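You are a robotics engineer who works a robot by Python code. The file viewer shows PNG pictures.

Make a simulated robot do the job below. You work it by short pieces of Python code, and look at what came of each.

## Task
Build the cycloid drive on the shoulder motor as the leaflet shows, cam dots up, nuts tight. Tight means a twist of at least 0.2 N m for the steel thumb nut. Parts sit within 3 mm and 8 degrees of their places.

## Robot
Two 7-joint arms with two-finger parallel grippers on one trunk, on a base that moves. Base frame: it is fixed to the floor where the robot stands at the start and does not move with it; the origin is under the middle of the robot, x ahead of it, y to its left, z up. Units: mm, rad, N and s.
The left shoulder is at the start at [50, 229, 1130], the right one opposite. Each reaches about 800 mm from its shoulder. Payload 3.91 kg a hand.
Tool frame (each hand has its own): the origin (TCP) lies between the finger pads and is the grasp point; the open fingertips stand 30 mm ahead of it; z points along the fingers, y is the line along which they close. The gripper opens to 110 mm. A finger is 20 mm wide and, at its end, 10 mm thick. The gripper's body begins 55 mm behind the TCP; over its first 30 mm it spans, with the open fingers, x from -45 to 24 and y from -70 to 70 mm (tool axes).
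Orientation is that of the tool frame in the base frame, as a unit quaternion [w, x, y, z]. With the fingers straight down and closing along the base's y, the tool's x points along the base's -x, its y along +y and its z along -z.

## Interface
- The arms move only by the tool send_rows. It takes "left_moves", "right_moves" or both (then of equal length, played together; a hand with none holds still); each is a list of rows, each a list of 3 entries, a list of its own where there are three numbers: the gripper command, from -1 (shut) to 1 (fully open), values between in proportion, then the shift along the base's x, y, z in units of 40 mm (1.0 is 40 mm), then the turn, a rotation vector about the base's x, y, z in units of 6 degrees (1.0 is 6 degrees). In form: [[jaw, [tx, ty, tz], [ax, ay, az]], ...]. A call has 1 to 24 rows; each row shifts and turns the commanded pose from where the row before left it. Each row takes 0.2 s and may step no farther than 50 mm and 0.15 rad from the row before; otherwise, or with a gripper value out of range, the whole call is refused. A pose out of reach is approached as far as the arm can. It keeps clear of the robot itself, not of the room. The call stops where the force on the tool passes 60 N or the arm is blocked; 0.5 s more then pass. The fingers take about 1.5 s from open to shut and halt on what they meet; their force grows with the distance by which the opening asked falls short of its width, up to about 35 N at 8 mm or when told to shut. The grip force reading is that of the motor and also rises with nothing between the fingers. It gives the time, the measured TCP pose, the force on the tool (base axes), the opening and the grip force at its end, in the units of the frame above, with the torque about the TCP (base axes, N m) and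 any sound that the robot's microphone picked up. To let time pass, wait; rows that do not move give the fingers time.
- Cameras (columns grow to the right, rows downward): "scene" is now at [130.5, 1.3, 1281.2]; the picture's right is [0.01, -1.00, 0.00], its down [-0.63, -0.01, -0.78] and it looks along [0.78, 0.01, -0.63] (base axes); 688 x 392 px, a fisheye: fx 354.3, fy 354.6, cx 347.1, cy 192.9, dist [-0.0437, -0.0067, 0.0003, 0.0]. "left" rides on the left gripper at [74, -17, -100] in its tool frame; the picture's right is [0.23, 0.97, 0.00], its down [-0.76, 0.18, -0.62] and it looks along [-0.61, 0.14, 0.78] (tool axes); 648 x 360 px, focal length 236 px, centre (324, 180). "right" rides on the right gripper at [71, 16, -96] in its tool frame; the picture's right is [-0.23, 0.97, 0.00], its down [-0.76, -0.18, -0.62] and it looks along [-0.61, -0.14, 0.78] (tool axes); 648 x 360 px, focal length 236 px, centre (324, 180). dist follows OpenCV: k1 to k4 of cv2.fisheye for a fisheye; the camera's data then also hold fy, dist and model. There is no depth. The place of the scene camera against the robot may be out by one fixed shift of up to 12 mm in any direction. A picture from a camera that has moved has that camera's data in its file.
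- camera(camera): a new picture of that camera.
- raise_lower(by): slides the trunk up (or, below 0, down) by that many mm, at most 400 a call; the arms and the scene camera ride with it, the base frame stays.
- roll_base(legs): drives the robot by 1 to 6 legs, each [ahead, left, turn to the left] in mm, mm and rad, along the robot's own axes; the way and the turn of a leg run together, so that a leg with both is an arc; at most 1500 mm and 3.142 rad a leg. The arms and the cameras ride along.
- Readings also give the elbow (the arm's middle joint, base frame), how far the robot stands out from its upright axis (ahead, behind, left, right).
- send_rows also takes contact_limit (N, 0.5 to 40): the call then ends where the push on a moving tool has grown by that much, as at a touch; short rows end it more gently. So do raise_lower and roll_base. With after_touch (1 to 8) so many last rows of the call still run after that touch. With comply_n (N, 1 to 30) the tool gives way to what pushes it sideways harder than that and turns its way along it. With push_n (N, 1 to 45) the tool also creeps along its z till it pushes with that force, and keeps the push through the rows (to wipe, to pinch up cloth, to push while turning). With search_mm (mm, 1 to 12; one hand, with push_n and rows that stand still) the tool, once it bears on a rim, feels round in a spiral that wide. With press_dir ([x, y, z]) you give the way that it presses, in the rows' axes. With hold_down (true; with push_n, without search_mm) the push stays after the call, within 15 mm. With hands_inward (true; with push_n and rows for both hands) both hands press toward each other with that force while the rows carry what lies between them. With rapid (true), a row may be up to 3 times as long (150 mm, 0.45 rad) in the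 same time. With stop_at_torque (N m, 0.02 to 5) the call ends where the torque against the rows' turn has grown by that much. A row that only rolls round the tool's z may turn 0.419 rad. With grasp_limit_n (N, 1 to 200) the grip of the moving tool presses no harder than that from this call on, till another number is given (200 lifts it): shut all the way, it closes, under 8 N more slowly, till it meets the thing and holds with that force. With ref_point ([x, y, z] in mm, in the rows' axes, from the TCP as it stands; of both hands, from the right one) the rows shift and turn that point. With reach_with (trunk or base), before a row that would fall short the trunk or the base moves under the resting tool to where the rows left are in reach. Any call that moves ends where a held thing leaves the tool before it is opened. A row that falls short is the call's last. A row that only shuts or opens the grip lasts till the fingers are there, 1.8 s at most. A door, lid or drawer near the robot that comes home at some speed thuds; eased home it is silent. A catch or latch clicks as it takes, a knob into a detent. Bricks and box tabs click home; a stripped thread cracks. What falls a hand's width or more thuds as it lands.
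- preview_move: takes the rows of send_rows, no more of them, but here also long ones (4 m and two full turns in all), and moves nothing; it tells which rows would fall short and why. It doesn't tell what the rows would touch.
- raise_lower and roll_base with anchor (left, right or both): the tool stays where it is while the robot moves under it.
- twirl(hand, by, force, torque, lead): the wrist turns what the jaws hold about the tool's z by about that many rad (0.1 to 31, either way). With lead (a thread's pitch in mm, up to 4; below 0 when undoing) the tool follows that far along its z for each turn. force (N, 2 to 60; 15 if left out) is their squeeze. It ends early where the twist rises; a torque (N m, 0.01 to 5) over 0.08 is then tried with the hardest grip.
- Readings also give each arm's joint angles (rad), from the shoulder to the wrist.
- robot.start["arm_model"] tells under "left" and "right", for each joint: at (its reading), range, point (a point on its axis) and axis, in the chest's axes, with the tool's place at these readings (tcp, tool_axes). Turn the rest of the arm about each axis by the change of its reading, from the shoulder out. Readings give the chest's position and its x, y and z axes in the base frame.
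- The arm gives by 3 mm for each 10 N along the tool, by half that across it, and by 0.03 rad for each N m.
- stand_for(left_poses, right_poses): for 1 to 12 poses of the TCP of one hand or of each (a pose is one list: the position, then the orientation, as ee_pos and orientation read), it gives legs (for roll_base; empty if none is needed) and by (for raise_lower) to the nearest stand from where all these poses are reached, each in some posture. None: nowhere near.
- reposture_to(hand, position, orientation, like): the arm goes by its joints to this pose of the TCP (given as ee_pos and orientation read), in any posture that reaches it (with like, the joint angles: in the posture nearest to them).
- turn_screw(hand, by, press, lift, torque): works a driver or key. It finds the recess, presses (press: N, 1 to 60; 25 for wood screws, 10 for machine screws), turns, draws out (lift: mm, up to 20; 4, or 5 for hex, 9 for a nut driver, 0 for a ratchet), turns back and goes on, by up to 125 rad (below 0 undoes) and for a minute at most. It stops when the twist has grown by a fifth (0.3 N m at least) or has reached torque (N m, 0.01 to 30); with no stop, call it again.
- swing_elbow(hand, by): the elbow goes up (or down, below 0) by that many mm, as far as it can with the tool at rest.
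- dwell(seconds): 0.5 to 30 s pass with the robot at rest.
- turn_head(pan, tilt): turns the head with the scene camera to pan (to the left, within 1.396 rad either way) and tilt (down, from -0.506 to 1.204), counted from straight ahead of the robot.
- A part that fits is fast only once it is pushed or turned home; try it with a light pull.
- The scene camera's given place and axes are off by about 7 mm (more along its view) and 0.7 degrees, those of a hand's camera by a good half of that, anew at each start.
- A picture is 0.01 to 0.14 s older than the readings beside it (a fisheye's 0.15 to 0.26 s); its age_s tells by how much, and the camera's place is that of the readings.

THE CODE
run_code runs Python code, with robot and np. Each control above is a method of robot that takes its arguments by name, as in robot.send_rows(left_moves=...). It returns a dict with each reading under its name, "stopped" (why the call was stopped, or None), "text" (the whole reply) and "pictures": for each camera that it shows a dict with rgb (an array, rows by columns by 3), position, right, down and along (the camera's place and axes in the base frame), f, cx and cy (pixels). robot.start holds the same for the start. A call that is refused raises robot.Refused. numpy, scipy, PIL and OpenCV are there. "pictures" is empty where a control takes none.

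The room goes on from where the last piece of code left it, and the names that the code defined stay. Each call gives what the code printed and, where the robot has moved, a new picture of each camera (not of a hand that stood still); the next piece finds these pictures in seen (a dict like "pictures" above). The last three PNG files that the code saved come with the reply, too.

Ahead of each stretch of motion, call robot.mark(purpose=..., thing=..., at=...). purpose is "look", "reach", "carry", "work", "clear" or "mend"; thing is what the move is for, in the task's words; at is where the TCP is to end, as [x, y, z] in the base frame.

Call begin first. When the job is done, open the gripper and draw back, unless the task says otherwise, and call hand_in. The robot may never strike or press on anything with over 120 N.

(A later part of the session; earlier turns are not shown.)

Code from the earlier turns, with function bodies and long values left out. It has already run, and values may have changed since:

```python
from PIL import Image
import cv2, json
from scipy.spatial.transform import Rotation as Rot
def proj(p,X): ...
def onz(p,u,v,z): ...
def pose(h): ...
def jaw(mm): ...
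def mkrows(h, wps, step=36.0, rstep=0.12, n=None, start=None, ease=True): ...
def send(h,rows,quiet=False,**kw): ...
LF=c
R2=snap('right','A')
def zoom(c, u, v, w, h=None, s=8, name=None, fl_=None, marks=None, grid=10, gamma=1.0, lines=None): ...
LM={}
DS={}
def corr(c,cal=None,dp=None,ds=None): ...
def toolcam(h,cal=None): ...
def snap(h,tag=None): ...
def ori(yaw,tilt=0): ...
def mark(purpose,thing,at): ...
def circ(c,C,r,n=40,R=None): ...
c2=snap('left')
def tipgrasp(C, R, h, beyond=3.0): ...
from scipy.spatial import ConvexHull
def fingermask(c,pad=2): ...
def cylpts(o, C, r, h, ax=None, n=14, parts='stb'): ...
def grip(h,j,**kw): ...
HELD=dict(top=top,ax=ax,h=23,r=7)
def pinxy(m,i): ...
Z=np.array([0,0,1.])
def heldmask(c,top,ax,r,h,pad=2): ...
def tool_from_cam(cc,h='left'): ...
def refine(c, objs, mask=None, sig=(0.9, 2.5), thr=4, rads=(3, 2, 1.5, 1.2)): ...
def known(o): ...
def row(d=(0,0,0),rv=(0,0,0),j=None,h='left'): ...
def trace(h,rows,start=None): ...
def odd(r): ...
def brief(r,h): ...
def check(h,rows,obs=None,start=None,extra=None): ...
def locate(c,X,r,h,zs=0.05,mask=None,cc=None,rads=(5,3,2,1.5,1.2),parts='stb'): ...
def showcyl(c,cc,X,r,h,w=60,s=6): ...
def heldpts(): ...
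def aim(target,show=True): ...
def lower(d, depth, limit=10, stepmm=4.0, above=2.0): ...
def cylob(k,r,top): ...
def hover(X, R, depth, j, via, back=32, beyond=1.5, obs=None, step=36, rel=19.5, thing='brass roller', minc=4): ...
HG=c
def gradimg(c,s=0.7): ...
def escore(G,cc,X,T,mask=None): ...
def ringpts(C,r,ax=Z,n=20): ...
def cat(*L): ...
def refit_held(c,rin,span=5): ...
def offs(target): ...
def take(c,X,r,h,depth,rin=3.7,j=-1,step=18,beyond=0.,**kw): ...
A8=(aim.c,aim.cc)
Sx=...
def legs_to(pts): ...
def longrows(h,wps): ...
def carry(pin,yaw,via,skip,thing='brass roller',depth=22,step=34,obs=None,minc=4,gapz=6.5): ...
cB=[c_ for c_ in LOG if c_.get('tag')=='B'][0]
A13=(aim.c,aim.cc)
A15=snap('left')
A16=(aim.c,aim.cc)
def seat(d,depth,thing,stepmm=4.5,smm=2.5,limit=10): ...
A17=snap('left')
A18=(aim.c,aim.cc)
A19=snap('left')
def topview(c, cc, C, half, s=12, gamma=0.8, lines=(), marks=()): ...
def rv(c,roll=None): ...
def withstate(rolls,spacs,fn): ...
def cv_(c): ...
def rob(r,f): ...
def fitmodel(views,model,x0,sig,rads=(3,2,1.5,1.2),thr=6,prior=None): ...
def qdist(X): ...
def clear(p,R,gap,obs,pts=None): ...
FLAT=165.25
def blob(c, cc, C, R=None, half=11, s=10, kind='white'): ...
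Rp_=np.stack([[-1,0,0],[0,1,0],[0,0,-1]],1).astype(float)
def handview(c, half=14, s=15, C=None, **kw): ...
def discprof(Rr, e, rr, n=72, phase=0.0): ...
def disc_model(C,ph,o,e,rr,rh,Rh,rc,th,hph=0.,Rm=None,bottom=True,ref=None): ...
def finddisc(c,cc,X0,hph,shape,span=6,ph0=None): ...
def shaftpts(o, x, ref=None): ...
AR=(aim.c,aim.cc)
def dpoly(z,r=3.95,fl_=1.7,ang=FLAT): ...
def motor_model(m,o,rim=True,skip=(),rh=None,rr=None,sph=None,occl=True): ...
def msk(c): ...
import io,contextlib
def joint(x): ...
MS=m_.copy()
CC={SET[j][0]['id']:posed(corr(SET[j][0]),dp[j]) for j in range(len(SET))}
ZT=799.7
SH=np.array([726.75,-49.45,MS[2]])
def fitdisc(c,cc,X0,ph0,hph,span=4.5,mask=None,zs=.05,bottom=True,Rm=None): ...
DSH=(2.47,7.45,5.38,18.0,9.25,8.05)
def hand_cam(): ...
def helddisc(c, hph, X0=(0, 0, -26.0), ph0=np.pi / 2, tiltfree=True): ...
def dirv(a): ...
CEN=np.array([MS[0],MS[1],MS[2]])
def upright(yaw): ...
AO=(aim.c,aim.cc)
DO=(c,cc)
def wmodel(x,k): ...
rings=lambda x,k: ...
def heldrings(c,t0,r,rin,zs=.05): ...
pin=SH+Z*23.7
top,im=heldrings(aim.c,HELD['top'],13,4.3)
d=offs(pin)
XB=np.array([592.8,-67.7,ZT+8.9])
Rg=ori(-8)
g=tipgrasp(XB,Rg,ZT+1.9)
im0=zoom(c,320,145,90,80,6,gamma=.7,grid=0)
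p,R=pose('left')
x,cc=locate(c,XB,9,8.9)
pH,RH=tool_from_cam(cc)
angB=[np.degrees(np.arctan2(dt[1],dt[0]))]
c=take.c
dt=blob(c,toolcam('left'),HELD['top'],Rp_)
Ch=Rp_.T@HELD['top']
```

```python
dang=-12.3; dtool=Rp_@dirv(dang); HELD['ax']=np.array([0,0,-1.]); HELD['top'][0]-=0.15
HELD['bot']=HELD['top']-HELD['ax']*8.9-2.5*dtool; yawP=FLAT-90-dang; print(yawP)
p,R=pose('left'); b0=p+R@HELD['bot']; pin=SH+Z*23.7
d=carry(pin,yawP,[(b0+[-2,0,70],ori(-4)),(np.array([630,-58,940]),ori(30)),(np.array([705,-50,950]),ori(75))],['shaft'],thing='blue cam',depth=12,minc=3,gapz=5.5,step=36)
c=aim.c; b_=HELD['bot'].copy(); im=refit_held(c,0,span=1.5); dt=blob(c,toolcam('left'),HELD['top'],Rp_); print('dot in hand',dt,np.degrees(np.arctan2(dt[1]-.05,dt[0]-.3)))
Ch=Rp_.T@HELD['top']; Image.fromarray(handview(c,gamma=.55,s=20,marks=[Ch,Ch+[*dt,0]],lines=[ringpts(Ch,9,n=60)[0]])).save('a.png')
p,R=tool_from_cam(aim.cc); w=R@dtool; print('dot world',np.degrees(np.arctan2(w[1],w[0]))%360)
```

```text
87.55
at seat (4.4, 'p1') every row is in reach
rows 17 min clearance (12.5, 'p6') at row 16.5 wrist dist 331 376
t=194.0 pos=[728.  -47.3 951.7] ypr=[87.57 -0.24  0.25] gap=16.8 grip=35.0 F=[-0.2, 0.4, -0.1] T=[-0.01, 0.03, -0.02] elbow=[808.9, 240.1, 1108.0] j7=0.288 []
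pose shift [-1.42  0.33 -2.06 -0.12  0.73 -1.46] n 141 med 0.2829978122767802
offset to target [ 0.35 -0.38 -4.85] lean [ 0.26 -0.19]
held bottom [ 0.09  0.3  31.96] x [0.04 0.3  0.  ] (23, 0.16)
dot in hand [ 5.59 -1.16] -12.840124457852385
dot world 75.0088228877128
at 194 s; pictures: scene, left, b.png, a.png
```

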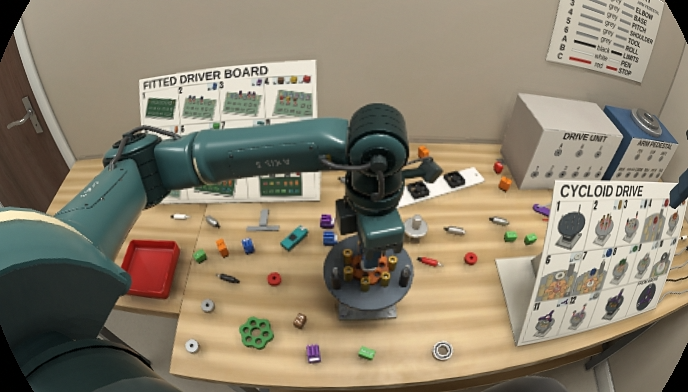

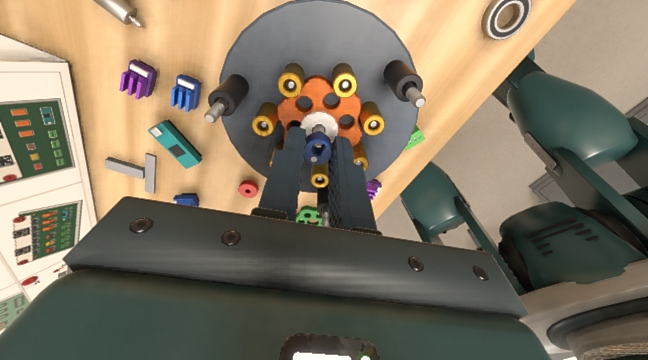

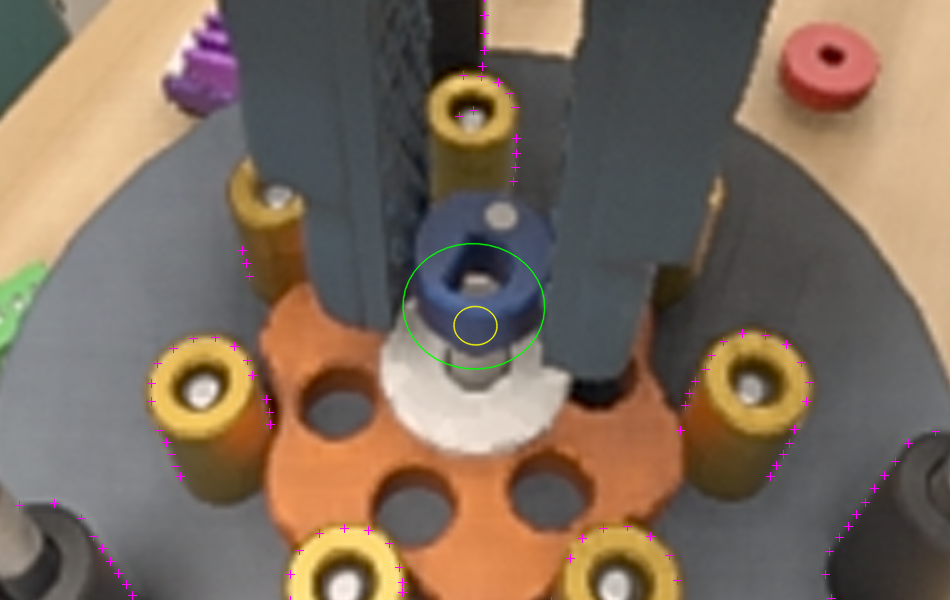

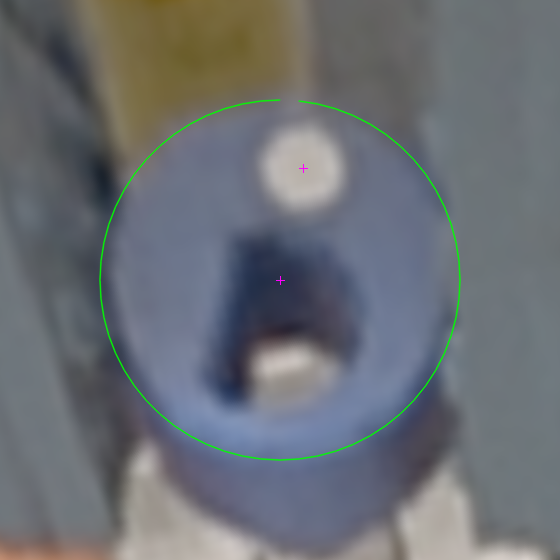

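```python
HELD['bot']=HELD['top']-HELD['ax']*8.9-2.5*dtool; d=offs(pin)
mark('work','blue cam',pose('left')[0]+d-Z*12.5)
dep=lower(d,12.5,limit=8,stepmm=2.5,above=1.5)
c=snap('left'); zoom(c,320,140,110,90,6,'a.png',gamma=.6,grid=0)
```

```text
offset [ 0.45 -0.43 -4.85]
t=195.8 pos=[728.7 -47.2 937.3] ypr=[87.25 -0.08  0.08] gap=16.8 grip=35.2 F=[-0.6, 0.6, 7.0] T=[-0.01, 0.0, -0.02] elbow=[805.6, 240.5, 1102.2] j7=0.274 []
moved [  0.7   0.1 -14.4] depth 9.5 of 12.5
at 196 s; pictures: scene, left, a.png
```

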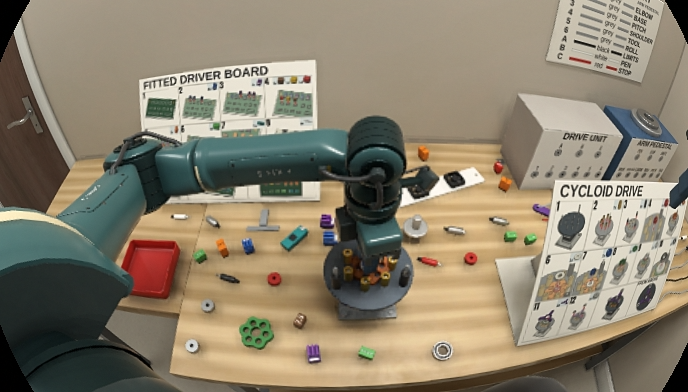

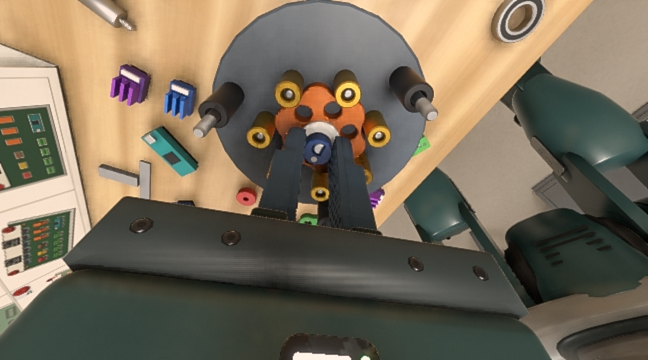

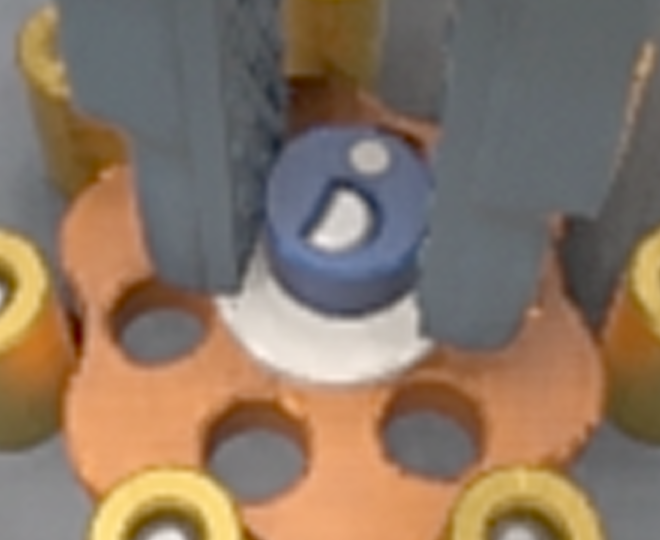

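```python
AB2=c; m=fingermask(c); cc=refine(c,lambda o:motor_model(MS,o),heldmask(c,HELD['top'],HELD['ax'],14,9),rads=(4,3,2,1.5),sig=(1.3,2.5)); AB2cc=cc
p,R=tool_from_cam(cc); print('blue bottom above plate',(p+R@HELD['bot'])-SH)
CO=CEN+2.5*dirv(255.24)
for nm,(c_,k) in (('DO',DO),('aim',(aim.c,aim.cc)),('now',(AB2,cc))):
    m=fingermask(c_)
    if nm!='DO': m=heldmask(c_,HELD['top'],HELD['ax'],14,16)
    for i in range(1,8):
        q=np.r_[circ(k,pinxy(MS,i)+Z*24,8),circ(k,pinxy(MS,i)+Z*8,8)]; cv2.fillConvexPoly(m,np.round(q[ConvexHull(q).vertices]).astype(np.int32),1)
    x_,sd,q=fitmodel([(c_,k,m)],lambda x,k:disc_model(x[:3],x[3],k['position'],*DSH,0,bottom=False),[*(CO+Z*8.5),np.radians(75.24)],[.3,.3,3,.03],rads=(2,1.5,1.2)); print(nm,'orange top',x_[:3]-CO,np.degrees(x_[3]),q)
ims=[]
for c_,k in((aim.c,aim.cc),(AB2,cc)):
    u,v=proj(k,SH+Z*12)[0]; ims.append(zoom(c_,u,v,60,60,9,grid=0,lines=[(circ(k,SH+Z*z,13,80),col) for z,col in((9,(255,0,0)),(14,(0,255,0)))]))
u,v=proj(DO[1],SH+Z*9)[0]; ims.append(zoom(DO[0],u,v,54,60,9,grid=0,lines=[(circ(DO[1],CO+Z*9,9,80),(0,255,0))]))
Image.fromarray(np.hstack(ims)).save('a.png')
```

```text
pose shift [-1.05  0.97 -1.4   0.41 -0.07 -3.64] n 136 med 0.391963268341432
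blue bottom above plate [ 0.1   0.33 13.83]
DO orange top [-0.14  0.07  7.99] 77.15310192317737 (114, 0.22)
aim orange top [-0.17  1.09  7.68] 77.20747211267702 (63, 0.23)
now orange top [-0.15  1.    8.04] 77.11976719346809 (44, 0.28)
at 196 s; pictures: a.png
```

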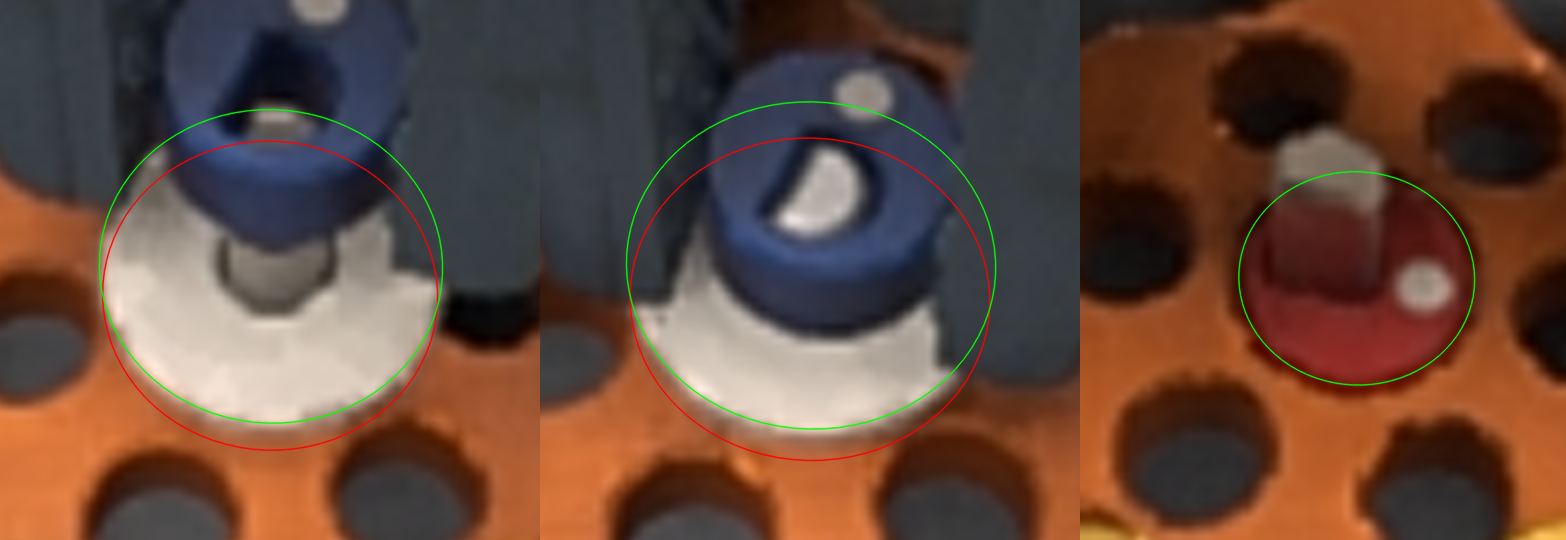

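```python
HP_=np.pi/6
k=corr(c2); X0=onz(k,535,72,ZT+8.05); xg,im=fitdisc(c2,k,X0,None,HP_,span=4.5)
vg=np.degrees(xg[3]); opts=[(vg+60*j-90+180)%360-180 for j in range(6)]; print(sorted(opts))
yawG=min(opts,key=lambda a:abs(a-35)); Rg=ori(yawG); XG=xg[:3]; g=tipgrasp(XG,Rg,XG[2]-4.2)
p,R=pose('left')
c=hover(XG,Rg,4.2,68,[(p+[0,0,50],R,None),(np.array([725,75,984]),ori(yawG+15),jaw(68)),(g+[4,-14,90],Rg,None)],back=28,minc=1.5,thing='green disc',rel=22)
cc=corr(c); xd,im=fitdisc(c,cc,XG,xg[3],HP_); Image.fromarray(im).save('a.png')
```

```text
disc [701.64 155.07 807.69] valley 35.57 sd [0.04 0.03 0.05 0.  ] (185, 0.17)
[np.float64(-174.4259837657375), np.float64(-114.4259837657375), np.float64(-54.42598376573751), np.float64(5.574016234262501), np.float64(65.5740162342625), np.float64(125.5740162342625)]
rows 16 min clearance (9.9, 's3') at row 0.0 wrist dist 245 365
at grasp (64.6, 'plate') every row is in reach
t=200.7 pos=[701.1 155.7 859.5] ypr=[ 5.73 -0.1  -0.23] gap=68.3 grip=0.1 F=[0.5, -0.4, 0.8] T=[-0.03, 0.03, 0.03] elbow=[758.6, 432.7, 1156.8] j7=-1.201 []
disc [701.49 154.63 807.61] valley 36.05 sd [0.04 0.04 0.05 0.  ] (169, 0.36)
at 201 s; pictures: scene, left, a.png
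```

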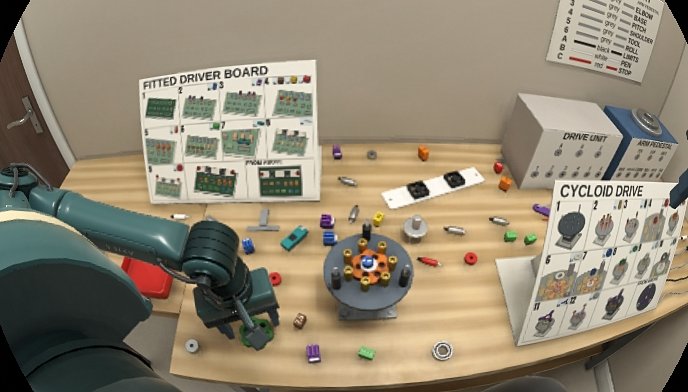

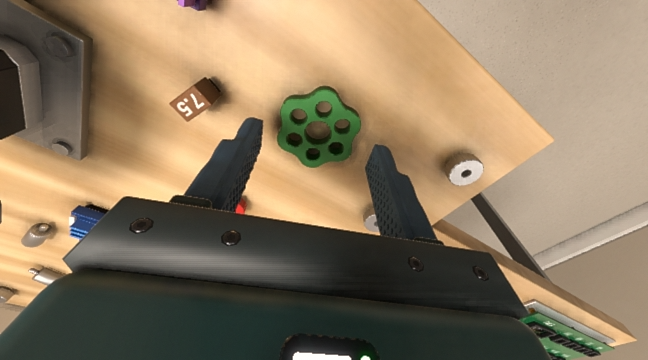

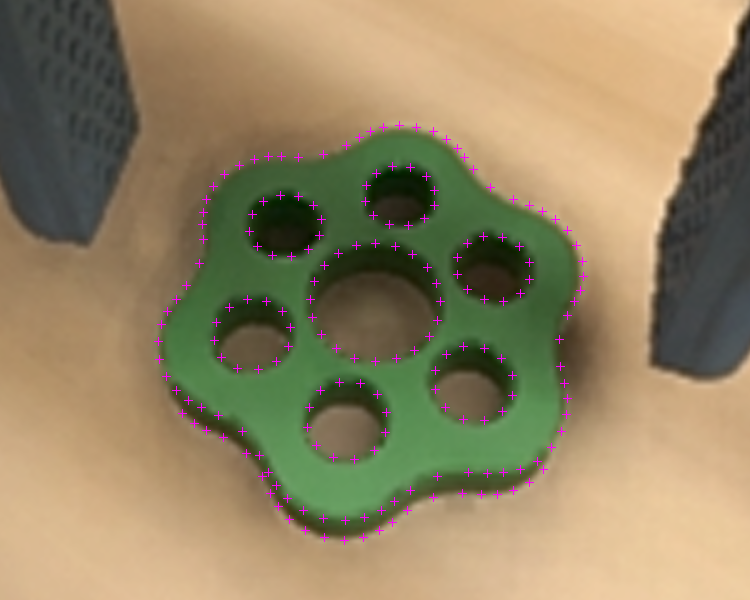

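```python
HGd=c
xd2,_=fitdisc(c,cc,xd[:3],xd[3],HP_,span=0,zs=3)
p,Rt=tool_from_cam(cc); print(p)
zt=ZT+8.05-0.3; xy_=xd[:2]; g=np.r_[xy_,zt-4.2+30]
Rn=ori(np.degrees(xd[3])+60-90); p0,Rr=pose('left'); dR=Rn@Rt.T
send('left',mkrows('left',[(p0+g-p,dR@Rr,None)],step=16)+[row()])
c=snap('left'); cc=corr(c); xd3,im=fitdisc(c,cc,[*xy_,zt],xd[3],HP_,span=1.5,zs=3); p,Rt=tool_from_cam(cc); print('disc top in tool',Rt.T@(xd3[:3]-p),p); Image.fromarray(im).save('a.png')
```

```text
disc [702.08 154.89 805.99] valley 35.81 sd [0.07 0.04 0.15 0.  ] (162, 0.17)
[699.56 154.41 858.97]
t=201.7 pos=[703.3 155.  833. ] ypr=[6.31 0.34 0.02] gap=68.3 grip=0.2 F=[0.5, 0.5, 0.2] T=[0.0, -0.02, 0.02] elbow=[760.5, 425.1, 1141.0] j7=-1.204 []
disc [702.37 156.05 808.17] valley 35.62 sd [0.05 0.03 0.11 0.  ] (166, 0.17)
disc top in tool [-0.13  0.46 27.2 ] [702.48 155.53 835.37]
at 202 s; pictures: scene, left, a.png
```

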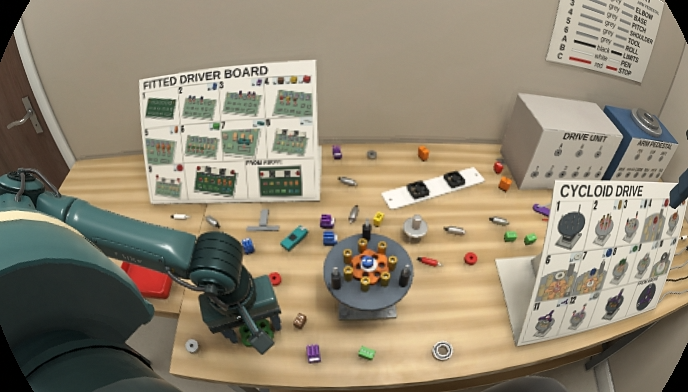

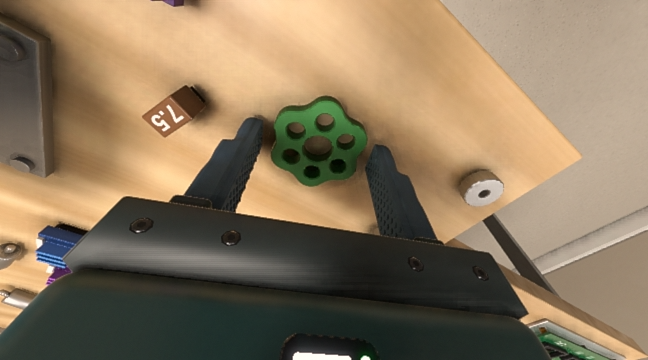

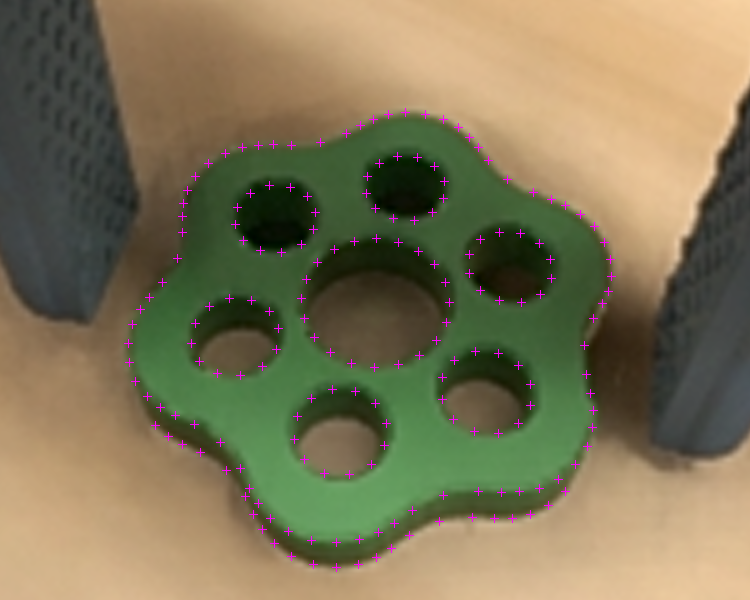

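```python
send('left',[row([0,0,-1.3]),row(),row(j=-1)])
c=snap('left'); im=helddisc(c,HP_); Image.fromarray(im).save('a.png')
if -26.8<(Rp_.T@HELD['top'])[2]<-24.5:
    HELD['ax']=np.array([0,0,-1.]); HELD['bot']=HELD['top']-HELD['ax']*8.05
    p,R=pose('left'); b0=p+R@HELD['bot']; pin=CEN+2.5*dirv(75.24)+Z*24; yawP=105.24+0.5-np.degrees(HELD['ph'])
    d=carry(pin,yawP,[(b0+[6,-22,60],ori(8)),(np.array([715,95,935]),ori(11)),(np.array([722,55,957]),ori(13)),(np.array([727,-42,957]),ori(yawP))],['shaft'],thing='green disc',depth=3,minc=3,gapz=5,step=30)
    im=helddisc(aim.c,HP_,X0=Rp_.T@HELD['top']); Image.fromarray(im).save('a.png'); d=offs(pin)
    p,R=tool_from_cam(aim.cc); w=R@Rp_@dirv(np.degrees(HELD['ph'])); print('valley world',np.degrees(np.arctan2(w[1],w[0])),'lean',np.degrees(R@HELD['ax'])[:2])
```

```text
t=203.0 pos=[702.5 154.6 832.8] ypr=[6.31 0.34 0.02] gap=55.5 grip=35.2 F=[-0.1, 0.2, 0.0] T=[0.04, -0.01, 0.01] elbow=[758.0, 425.2, 1142.5] j7=-1.204 []
held disc [  0.49   0.28 -25.76] valley 89.47 lean [-0.24 -0.08] sd [0.09 0.04 0.18] [0.12 0.23 0.22] (143, 0.16)
at seat (1.8, 'p4') every row is in reach
rows 13 min clearance (6.0, 'p1') at row 12.5 wrist dist 254 368
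t=206.0 pos=[726.8 -45.7 953. ] ypr=[16.1  -0.37  0.18] gap=55.5 grip=35.1 F=[0.3, 0.1, 0.7] T=[-0.01, 0.02, 0.0] elbow=[811.9, 240.5, 1118.5] j7=-0.939 []
pose shift [ 1.74  0.26 -0.57  1.63 -0.87 -0.55] n 90 med 0.2198387232455008
offset to target [-0.18 -0.92 -3.57] lean [-0.21 -0.38]
held disc [  0.29   0.24 -25.34] valley 89.64 lean [-0.44  0.16] sd [0.09 0.04 0.18] [0.13 0.25 0.22] (144, 0.21)
offset [ 0.01 -0.77 -3.99]
valley world 105.62688941762542 lean [-0.18  0.09]
at 206 s; pictures: scene, left, b.png, a.png
```

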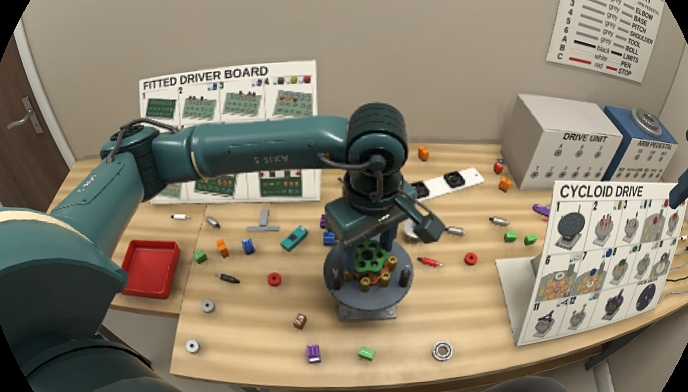

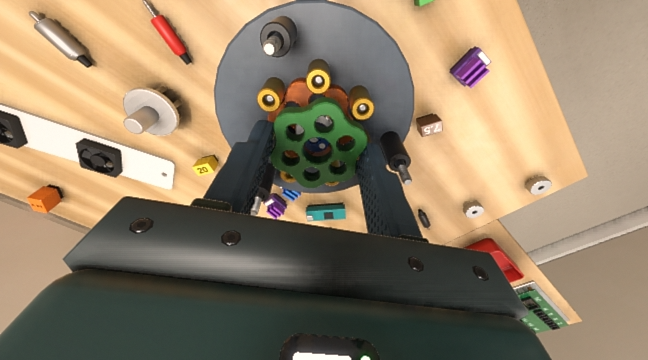

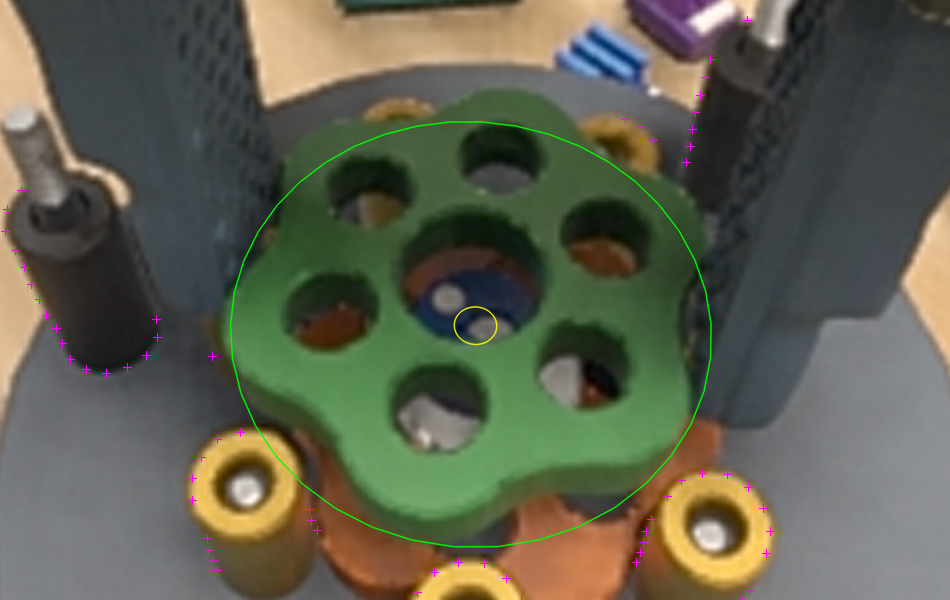

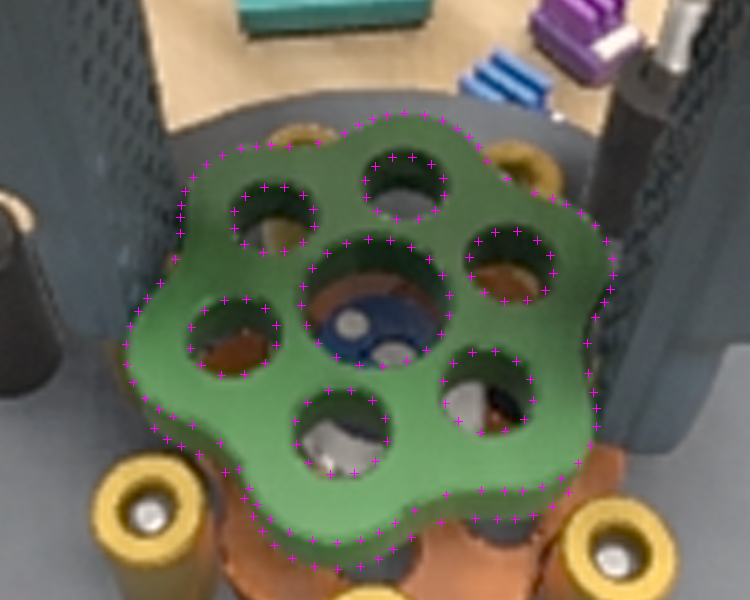

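```python
AG=(aim.c,aim.cc); mark('work','green disc',pose('left')[0]+d-Z*3.5)
p0=pose('left')[0]
send('left',[row([-0.05,-0.95,-1.5]),row()]+[row([0,0,-1.2])]*5+[row()],contact_limit=5); print(pose('left')[0]-p0)
d=aim(pin); im=helddisc(aim.c,HP_,X0=Rp_.T@HELD['top']); Image.fromarray(im).save('a.png'); d=offs(pin)
```

```text
t=207.8 pos=[727.1 -47.7 946.3] ypr=[16.21 -0.36  0.06] gap=55.5 grip=34.9 F=[0.5, -0.1, 1.2] T=[-0.01, -0.06, -0.02] elbow=[811.0, 239.1, 1116.1] j7=-0.942 []
[ 0.3 -2.  -6.7]
pose shift [ 0.39 -0.14 -2.3  -0.78  0.18 -5.01] n 104 med 0.3123714654848485
offset to target [-0.25  0.13  2.86] lean [-0.21  0.34]
held disc [  0.18   0.27 -25.24] valley 89.74 lean [-0.1   0.38] sd [0.1  0.04 0.19] [0.12 0.24 0.23] (144, 0.22)
offset [-0.1   0.1   2.76]
at 208 s; pictures: scene, left, a.png
```

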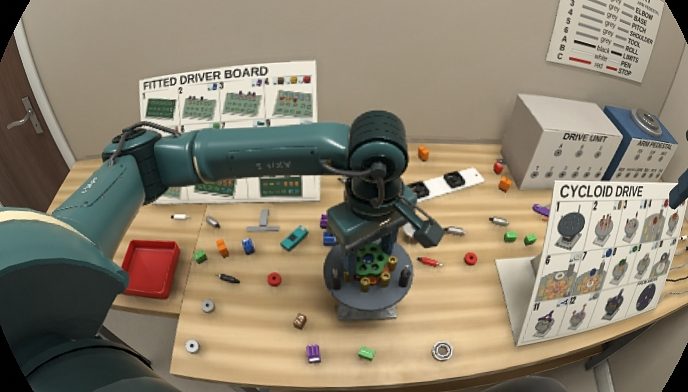

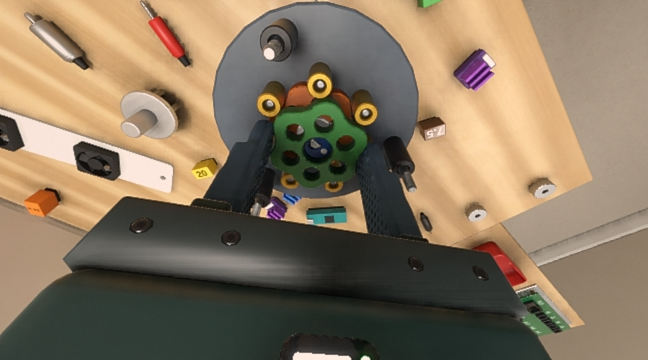

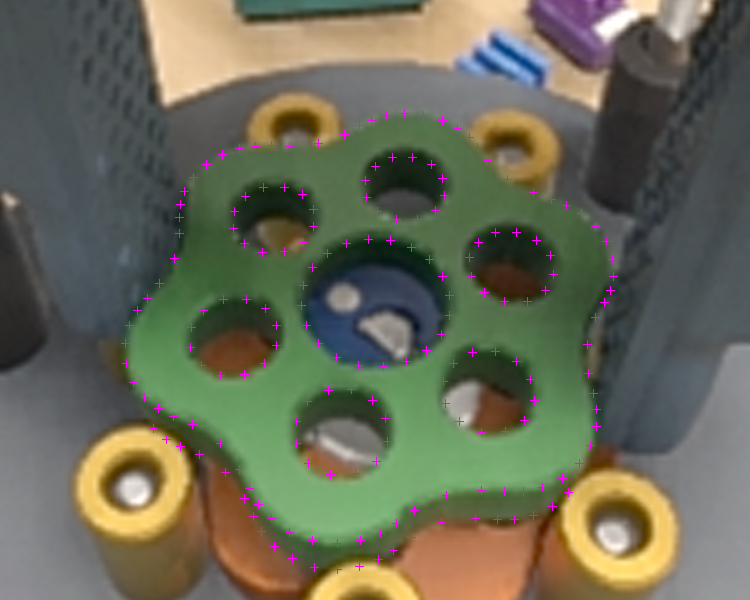

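```python
mark('clear','green disc',pose('left')[0])
send('left',[row(j=jaw(62)),row(j=jaw(62))])
c=snap('left'); cc=refine(c,lambda o:motor_model(MS,o),rads=(3,2,1.5),sig=(1.3,2)); DG=(c,cc); CG=CEN+2.5*dirv(75.24)
m=fingermask(c)
for i in(1,2,3):
    q=np.r_[circ(cc,pinxy(MS,i)+Z*24,7.5),circ(cc,pinxy(MS,i)+Z*20,7.5)]; cv2.fillConvexPoly(m,np.round(q[ConvexHull(q).vertices]).astype(np.int32),1)
md=lambda x,k:disc_model(x[:3],x[3],k['position'],*DSH,HP_,bottom=False,Rm=Rot.from_rotvec([x[4],x[5],0]).as_matrix())
x_,sd,q=fitmodel([(c,cc,m)],md,[*(CG+Z*22),np.radians(105.24),0,0],[1,1,3,.05,.05,.05],rads=(3,2,1.5,1.2)); print('green top',x_[:3]-CG,np.degrees(x_[3:]),q); GF=x_
u,v=proj(cc,CEN+Z*20)[0]
zoom(c,u,v,140,120,5,'a.png',gamma=.6,grid=0,marks=proj(cc,md(x_,cc)[0][::2]))
XC=LM['carrier']; ims=[]
for c_ in(A15,A13[0],A16[0],A17,HG,DG[0],LF,R2):
    k=CC.get(c_['id'],corr(c_,ds=DS.get(c_['stand']))); u,v=proj(k,[XC[0],XC[1],825])[0]; w=236*75/np.linalg.norm(k['position']-XC)*1.25; ims.append(zoom(c_,u,v,w,w,380.01/w,grid=0,gamma=.8)[:380,:380])
Image.fromarray(np.vstack([np.hstack(ims[:4]),np.hstack(ims[4:])])).save('b.png')
```

```text
t=208.6 pos=[726.7 -47.8 946.3] ypr=[16.21 -0.24  0.08] gap=62.5 grip=0.1 F=[-0.3, -0.5, 2.8] T=[0.02, 0.02, 0.02] elbow=[811.6, 237.5, 1114.0] j7=-0.942 []
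pose shift [ 0.21 -0.2  -2.42 -0.27 -0.4  -5.41] n 148 med 0.277138370307541
green top [ 0.9   0.25 21.17] [105.81   0.47   0.02] (130, 0.21)
at 209 s; pictures: scene, left, a.png, b.png
```

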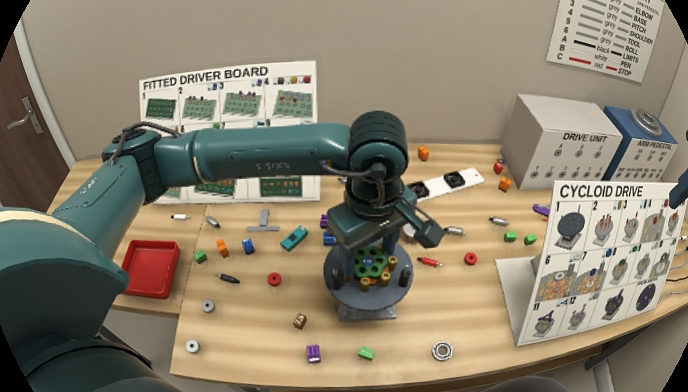

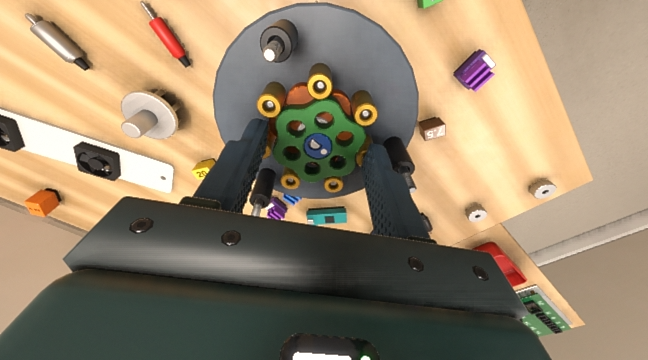

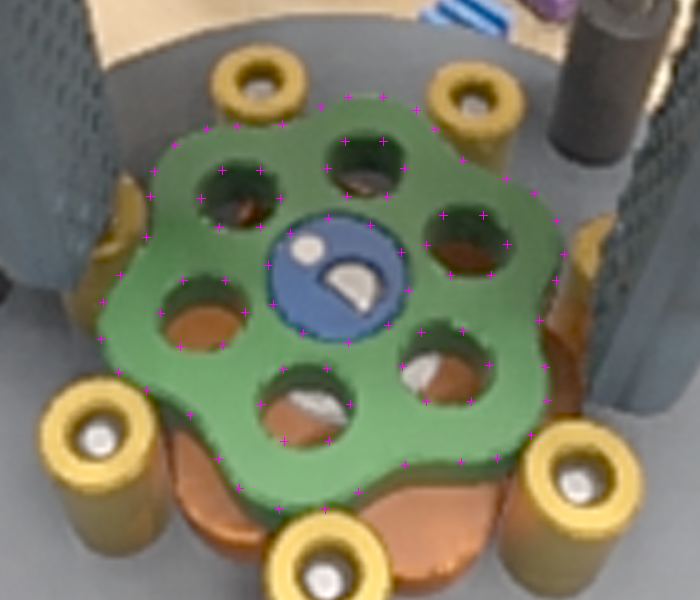

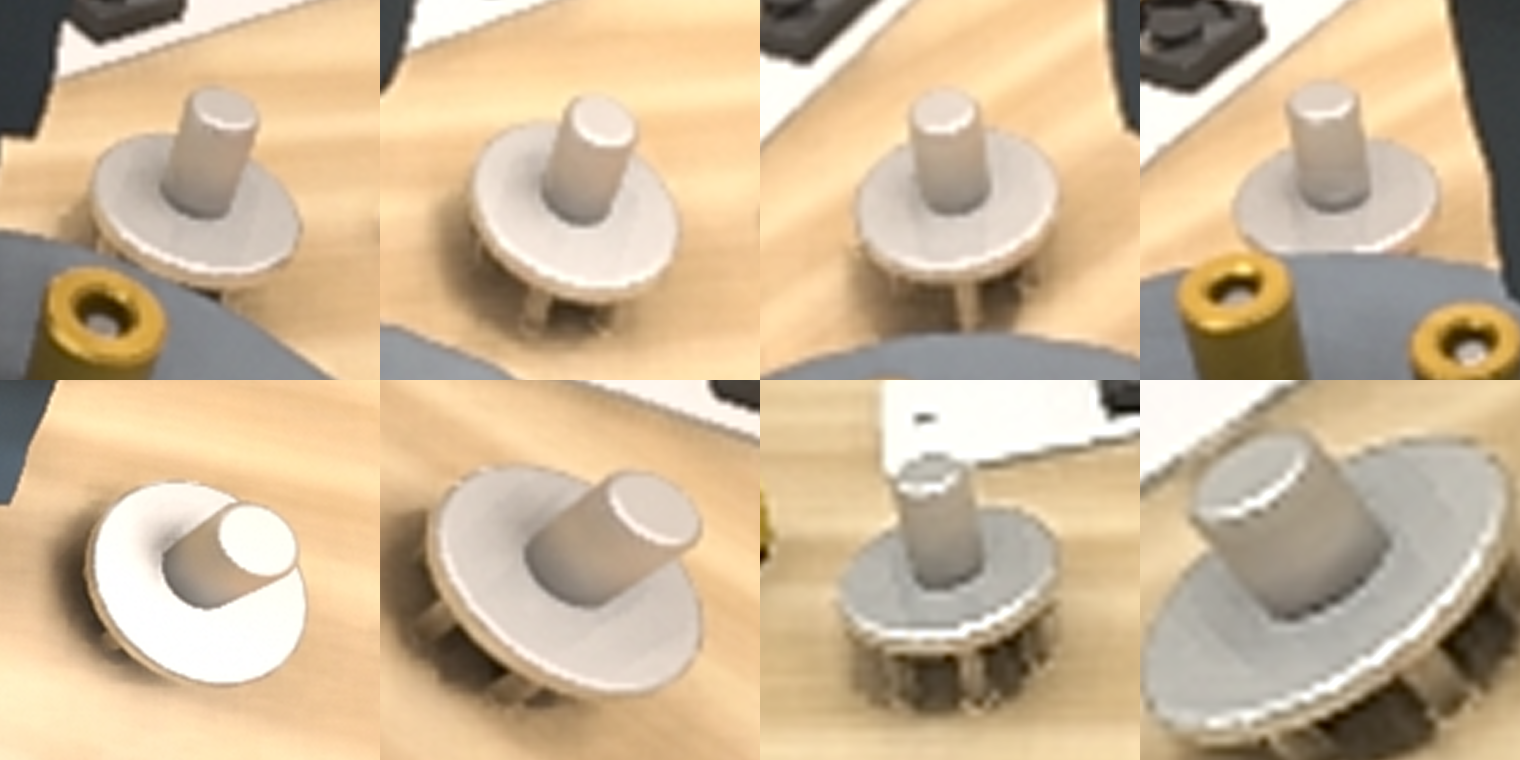

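```python
CC[DG[0]['id']]=DG[1]; CC[AG[0]['id']]=AG[1]; CC[AO[0]['id']]=AO[1]; CC[DO[0]['id']]=DO[1]
cvw=[]
for c_ in(A13[0],A16[0],HG,DG[0],AG[0],AR[0],A8[0],Sx and cB):
    k=CC.get(c_['id'],corr(c_)); cvw.append((c_,k,fingermask(c_)))
def carr(x,k): return cat(cylpts(k['position'],np.array([x[0],x[1],x[2]]),x[3],x[4],parts='tb',n=18),cylpts(k['position'],np.array([x[0],x[1],x[5]]),x[6],x[5]-x[2],n=8))
xC,sd,q=fitmodel(cvw,carr,[XC[0],XC[1],826,24,4,852,8.5],[3,3,4,2,2,4,1],rads=(5,3,2,1.5)); print(xC,sd,q)
def pinpts(C,ph,o,ztip,zfl,rfl,rp=2.5):
    L=[]
    for j in range(6):
        Pc=C+18*dirv(ph+60*j); X,T=cylpts(o,np.array([Pc[0],Pc[1],zfl]),rp,zfl-ztip,n=12,parts='sb')
        t=(zfl-X[:,2])/(o[2]-X[:,2]); Hh=X+(o-X)*t[:,None]; vis=np.hypot(Hh[:,0]-C[0],Hh[:,1]-C[1])>rfl+1.2
        L.append((X[vis],T[vis]))
    return cat(*L)
ims=[]
for c_,k0,m in cvw+[(LF,corr(LF,ds=DS[0]),fingermask(LF)),(R2,corr(R2),fingermask(R2))]:
    xx,_,q=fitmodel([(c_,k0,m)],lambda x,k:carr(np.r_[x,xC[2:]],k),xC[:2],[4,4],rads=(5,3,2,1.5))
    G=gradimg(c_,.6); C=np.r_[xx,0]; sc_=[]
    for ph in range(60):
        X,T=pinpts(C,ph,k0['position'],ZT+.5,xC[2]-xC[4],xC[3]); sc_.append(escore(G,k0,X,T,m) if len(X)>4 else 0)
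    ph=int(np.argmax(sc_)); print(c_['id'],xx,ph,round(max(sc_)/np.mean(sc_),2))
    u,v=proj(k0,[*xx,812])[0]; w=236*70/np.linalg.norm(k0['position']-XC)*1.2
    ims.append(zoom(c_,u,v,w,w,310.01/w,grid=0,gamma=.8,marks=proj(k0,[C+18*dirv(ph+60*j)+Z*ZT for j in range(6)]))[:310,:310])
Image.fromarray(np.vstack([np.hstack(ims[:5]),np.hstack(ims[5:])])).save('a.png')
```

```text
[ 827.96 -185.73  825.1    23.67    2.02  850.67    8.39] [0.06 0.06 0.13 0.05 0.16 0.13 0.02] (472, 0.23)
48 [ 827.73 -185.6 ] 28 1.1
54 [ 828.19 -186.1 ] 6 1.17
24 [ 828.94 -187.35] 9 1.3
86 [ 827.98 -185.73] 7 1.28
84 [ 828.04 -185.64] 8 1.26
62 [ 827.84 -185.8 ] 7 1.22
30 [ 828.01 -185.75] 49 1.21
code96:21: RuntimeWarning: invalid value encountered in scalar divide
  ph=int(np.argmax(sc_)); print(c_['id'],xx,ph,round(max(sc_)/np.mean(sc_),2))
41 [ 827.72 -186.02] 0 nan
0 [ 831.52 -185.71] 6 1.25
4 [ 830.49 -185.65] 9 1.28
at 209 s; pictures: a.png
```

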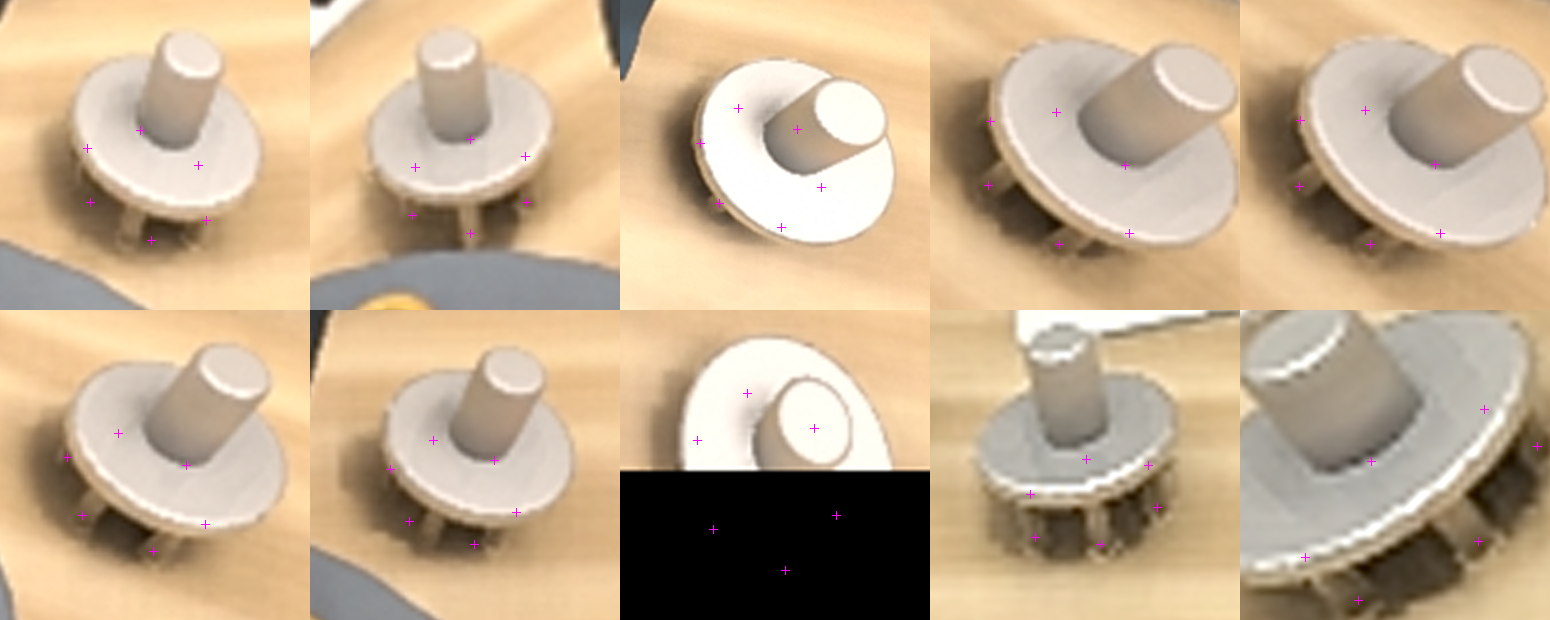

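```python
XCt=np.array([828.,-185.7,850.7]); Rg=ori(-30,15); g=tipgrasp(XCt,Rg,XCt[2]-16,1.5)
p,R=pose('left')
c=hover(XCt,Rg,16,31,[(p+[0,0,42],R,jaw(62)),(np.array([790,-150,985]),ori(-18,10),jaw(31)),(g-Rg[:,2]*45+Z*25,Rg,None)],back=30,beyond=1.5,minc=1.5,thing='output carrier',rel=None)
cc=corr(c); xx,_,q=fitmodel([(c,cc,fingermask(c))],lambda x,k:carr(np.r_[x,xC[2:]],k),xC[:2],[4,4],rads=(5,3,2,1.5)); print(xx,q)
u,v=proj(cc,[*xx,820])[0]; C=np.r_[xx,0]
zoom(c,u,v,100,110,7,'a.png',grid=0,gamma=.8,marks=fitmodel.E[0],lines=[circ(cc,C+18*dirv(7.5+60*j)+Z*(ZT+1),2.5) for j in(1,2,3,4)])
```

```text
rows 10 min clearance (18.7, 's3') at row 3.0 wrist dist 366 496
at grasp (27.0, 'p3') every row is in reach
t=211.3 pos=[ 816.5 -178.8  893.6] ypr=[-30.3  -14.86   0.09] gap=31.2 grip=0.0 F=[-0.4, 0.3, 0.1] T=[-0.01, -0.01, 0.03] elbow=[792.6, 141.8, 1122.9] j7=-1.927 []
[ 829.82 -185.6 ] (55, 0.39)
at 211 s; pictures: scene, left, a.png
```

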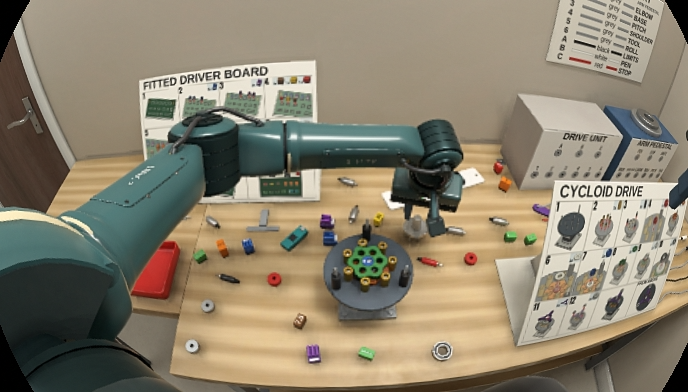

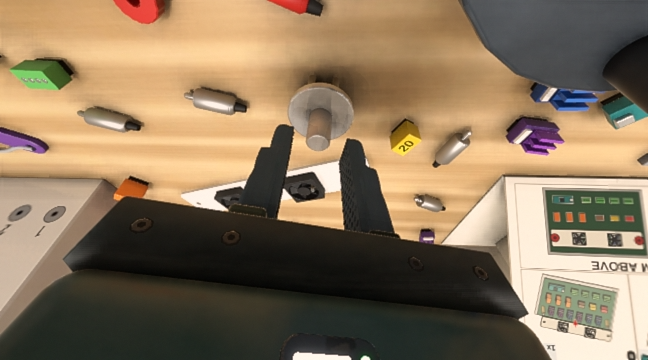

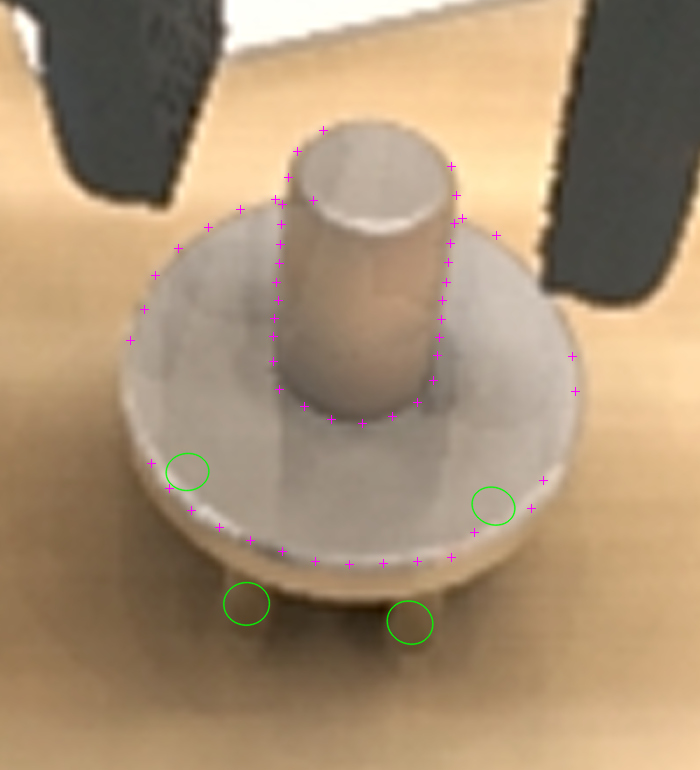

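```python
HCa=c
def carr(x,k,ax=Z,parts='tb'): 
    C=np.array(x[:3]); return cat(cylpts(k['position'],C,x[3],x[4],ax,parts=parts,n=18),cylpts(k['position'],C+ax*x[5],x[6],x[5],ax,n=8))
xC2,sd,q=fitmodel([(c,cc,fingermask(c))]+cvw[:6],carr,[828.2,-185.7,825.5,24,4.6,25.5,8.5],[3,3,3,1,1,2,.5],rads=(2.5,2,1.5)); print(xC2,sd,q)
x_,sd,q=fitmodel([(c,cc,fingermask(c))],lambda x,k:carr(np.r_[x,xC2[3:]],k),xC2[:3],[3,3,.7],rads=(3,2,1.5)); print(x_,q)
p,Rt=tool_from_cam(cc); top_=x_+Z*xC2[5]; g=tipgrasp(top_,Rt,top_[2]-16,1.5); p0,_=pose('left')
send('left',mkrows('left',[(p0+g-p,None,None)],step=16)+[row(),row(j=-1)])
c=snap('left'); p1,R1=tool_from_cam(corr(c)); t0=0.5*(R1.T@(x_-p1)+Rt.T@(x_-g)); ax0=R1.T@Z; print(t0,ax0)
def heldcarr(c,t0,ax0,zs=.6):
    tc=toolcam('left'); ex=np.cross([0,1,0],ax0); ex/=np.linalg.norm(ex); t0=np.array([t0[0],0.15,t0[2]])
    def geo(x): return t0+ex*x[0]+np.array([0,x[1],0])+ax0*x[2],Rot.from_rotvec([0,x[3],0]).as_matrix()@ax0
    md=lambda x,k:carr([*geo(x)[0],*xC2[3:]],k,geo(x)[1])
    x,sd,q=fitmodel([(c,tc,fingermask(c,1))],md,[0,0,0,0],[3,.5,zs,.012],rads=(3,2,1.5,1.2)); print('held',x[:3],np.degrees(x[3]),sd,q); return geo(x)
tf,axc=heldcarr(c,t0,ax0); print(tf)
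tc=toolcam('left'); u,v=proj(tc,tf)[0]; zoom(c,u,v-3,100,110,7,'a.png',grid=0,gamma=.7,marks=fitmodel.E[0]); HCh=c
```

```text
[ 828.03 -185.69  825.48   23.15    7.99   25.32    8.45] [0.06 0.06 0.14 0.06 0.2  0.15 0.02] (407, 0.27)
[ 826.92 -184.45  829.4 ] (61, 0.2)
t=212.9 pos=[ 821.5 -181.4  867.7] ypr=[-30.06 -14.82   0.17] gap=15.1 grip=34.9 F=[0.3, -0.4, 1.0] T=[0.01, 0.01, -0.01] elbow=[790.4, 135.4, 1110.8] j7=-1.95 []
[ 3.33 -0.46 37.98] [-0.26  0.   -0.97]
held [-0.67 -0.29  0.16] 0.6182986834018683 [0.19 0.09 0.23 0.01] (30, 0.22)
[ 3.94 -0.14 37.65]
at 213 s; pictures: scene, left, a.png
```

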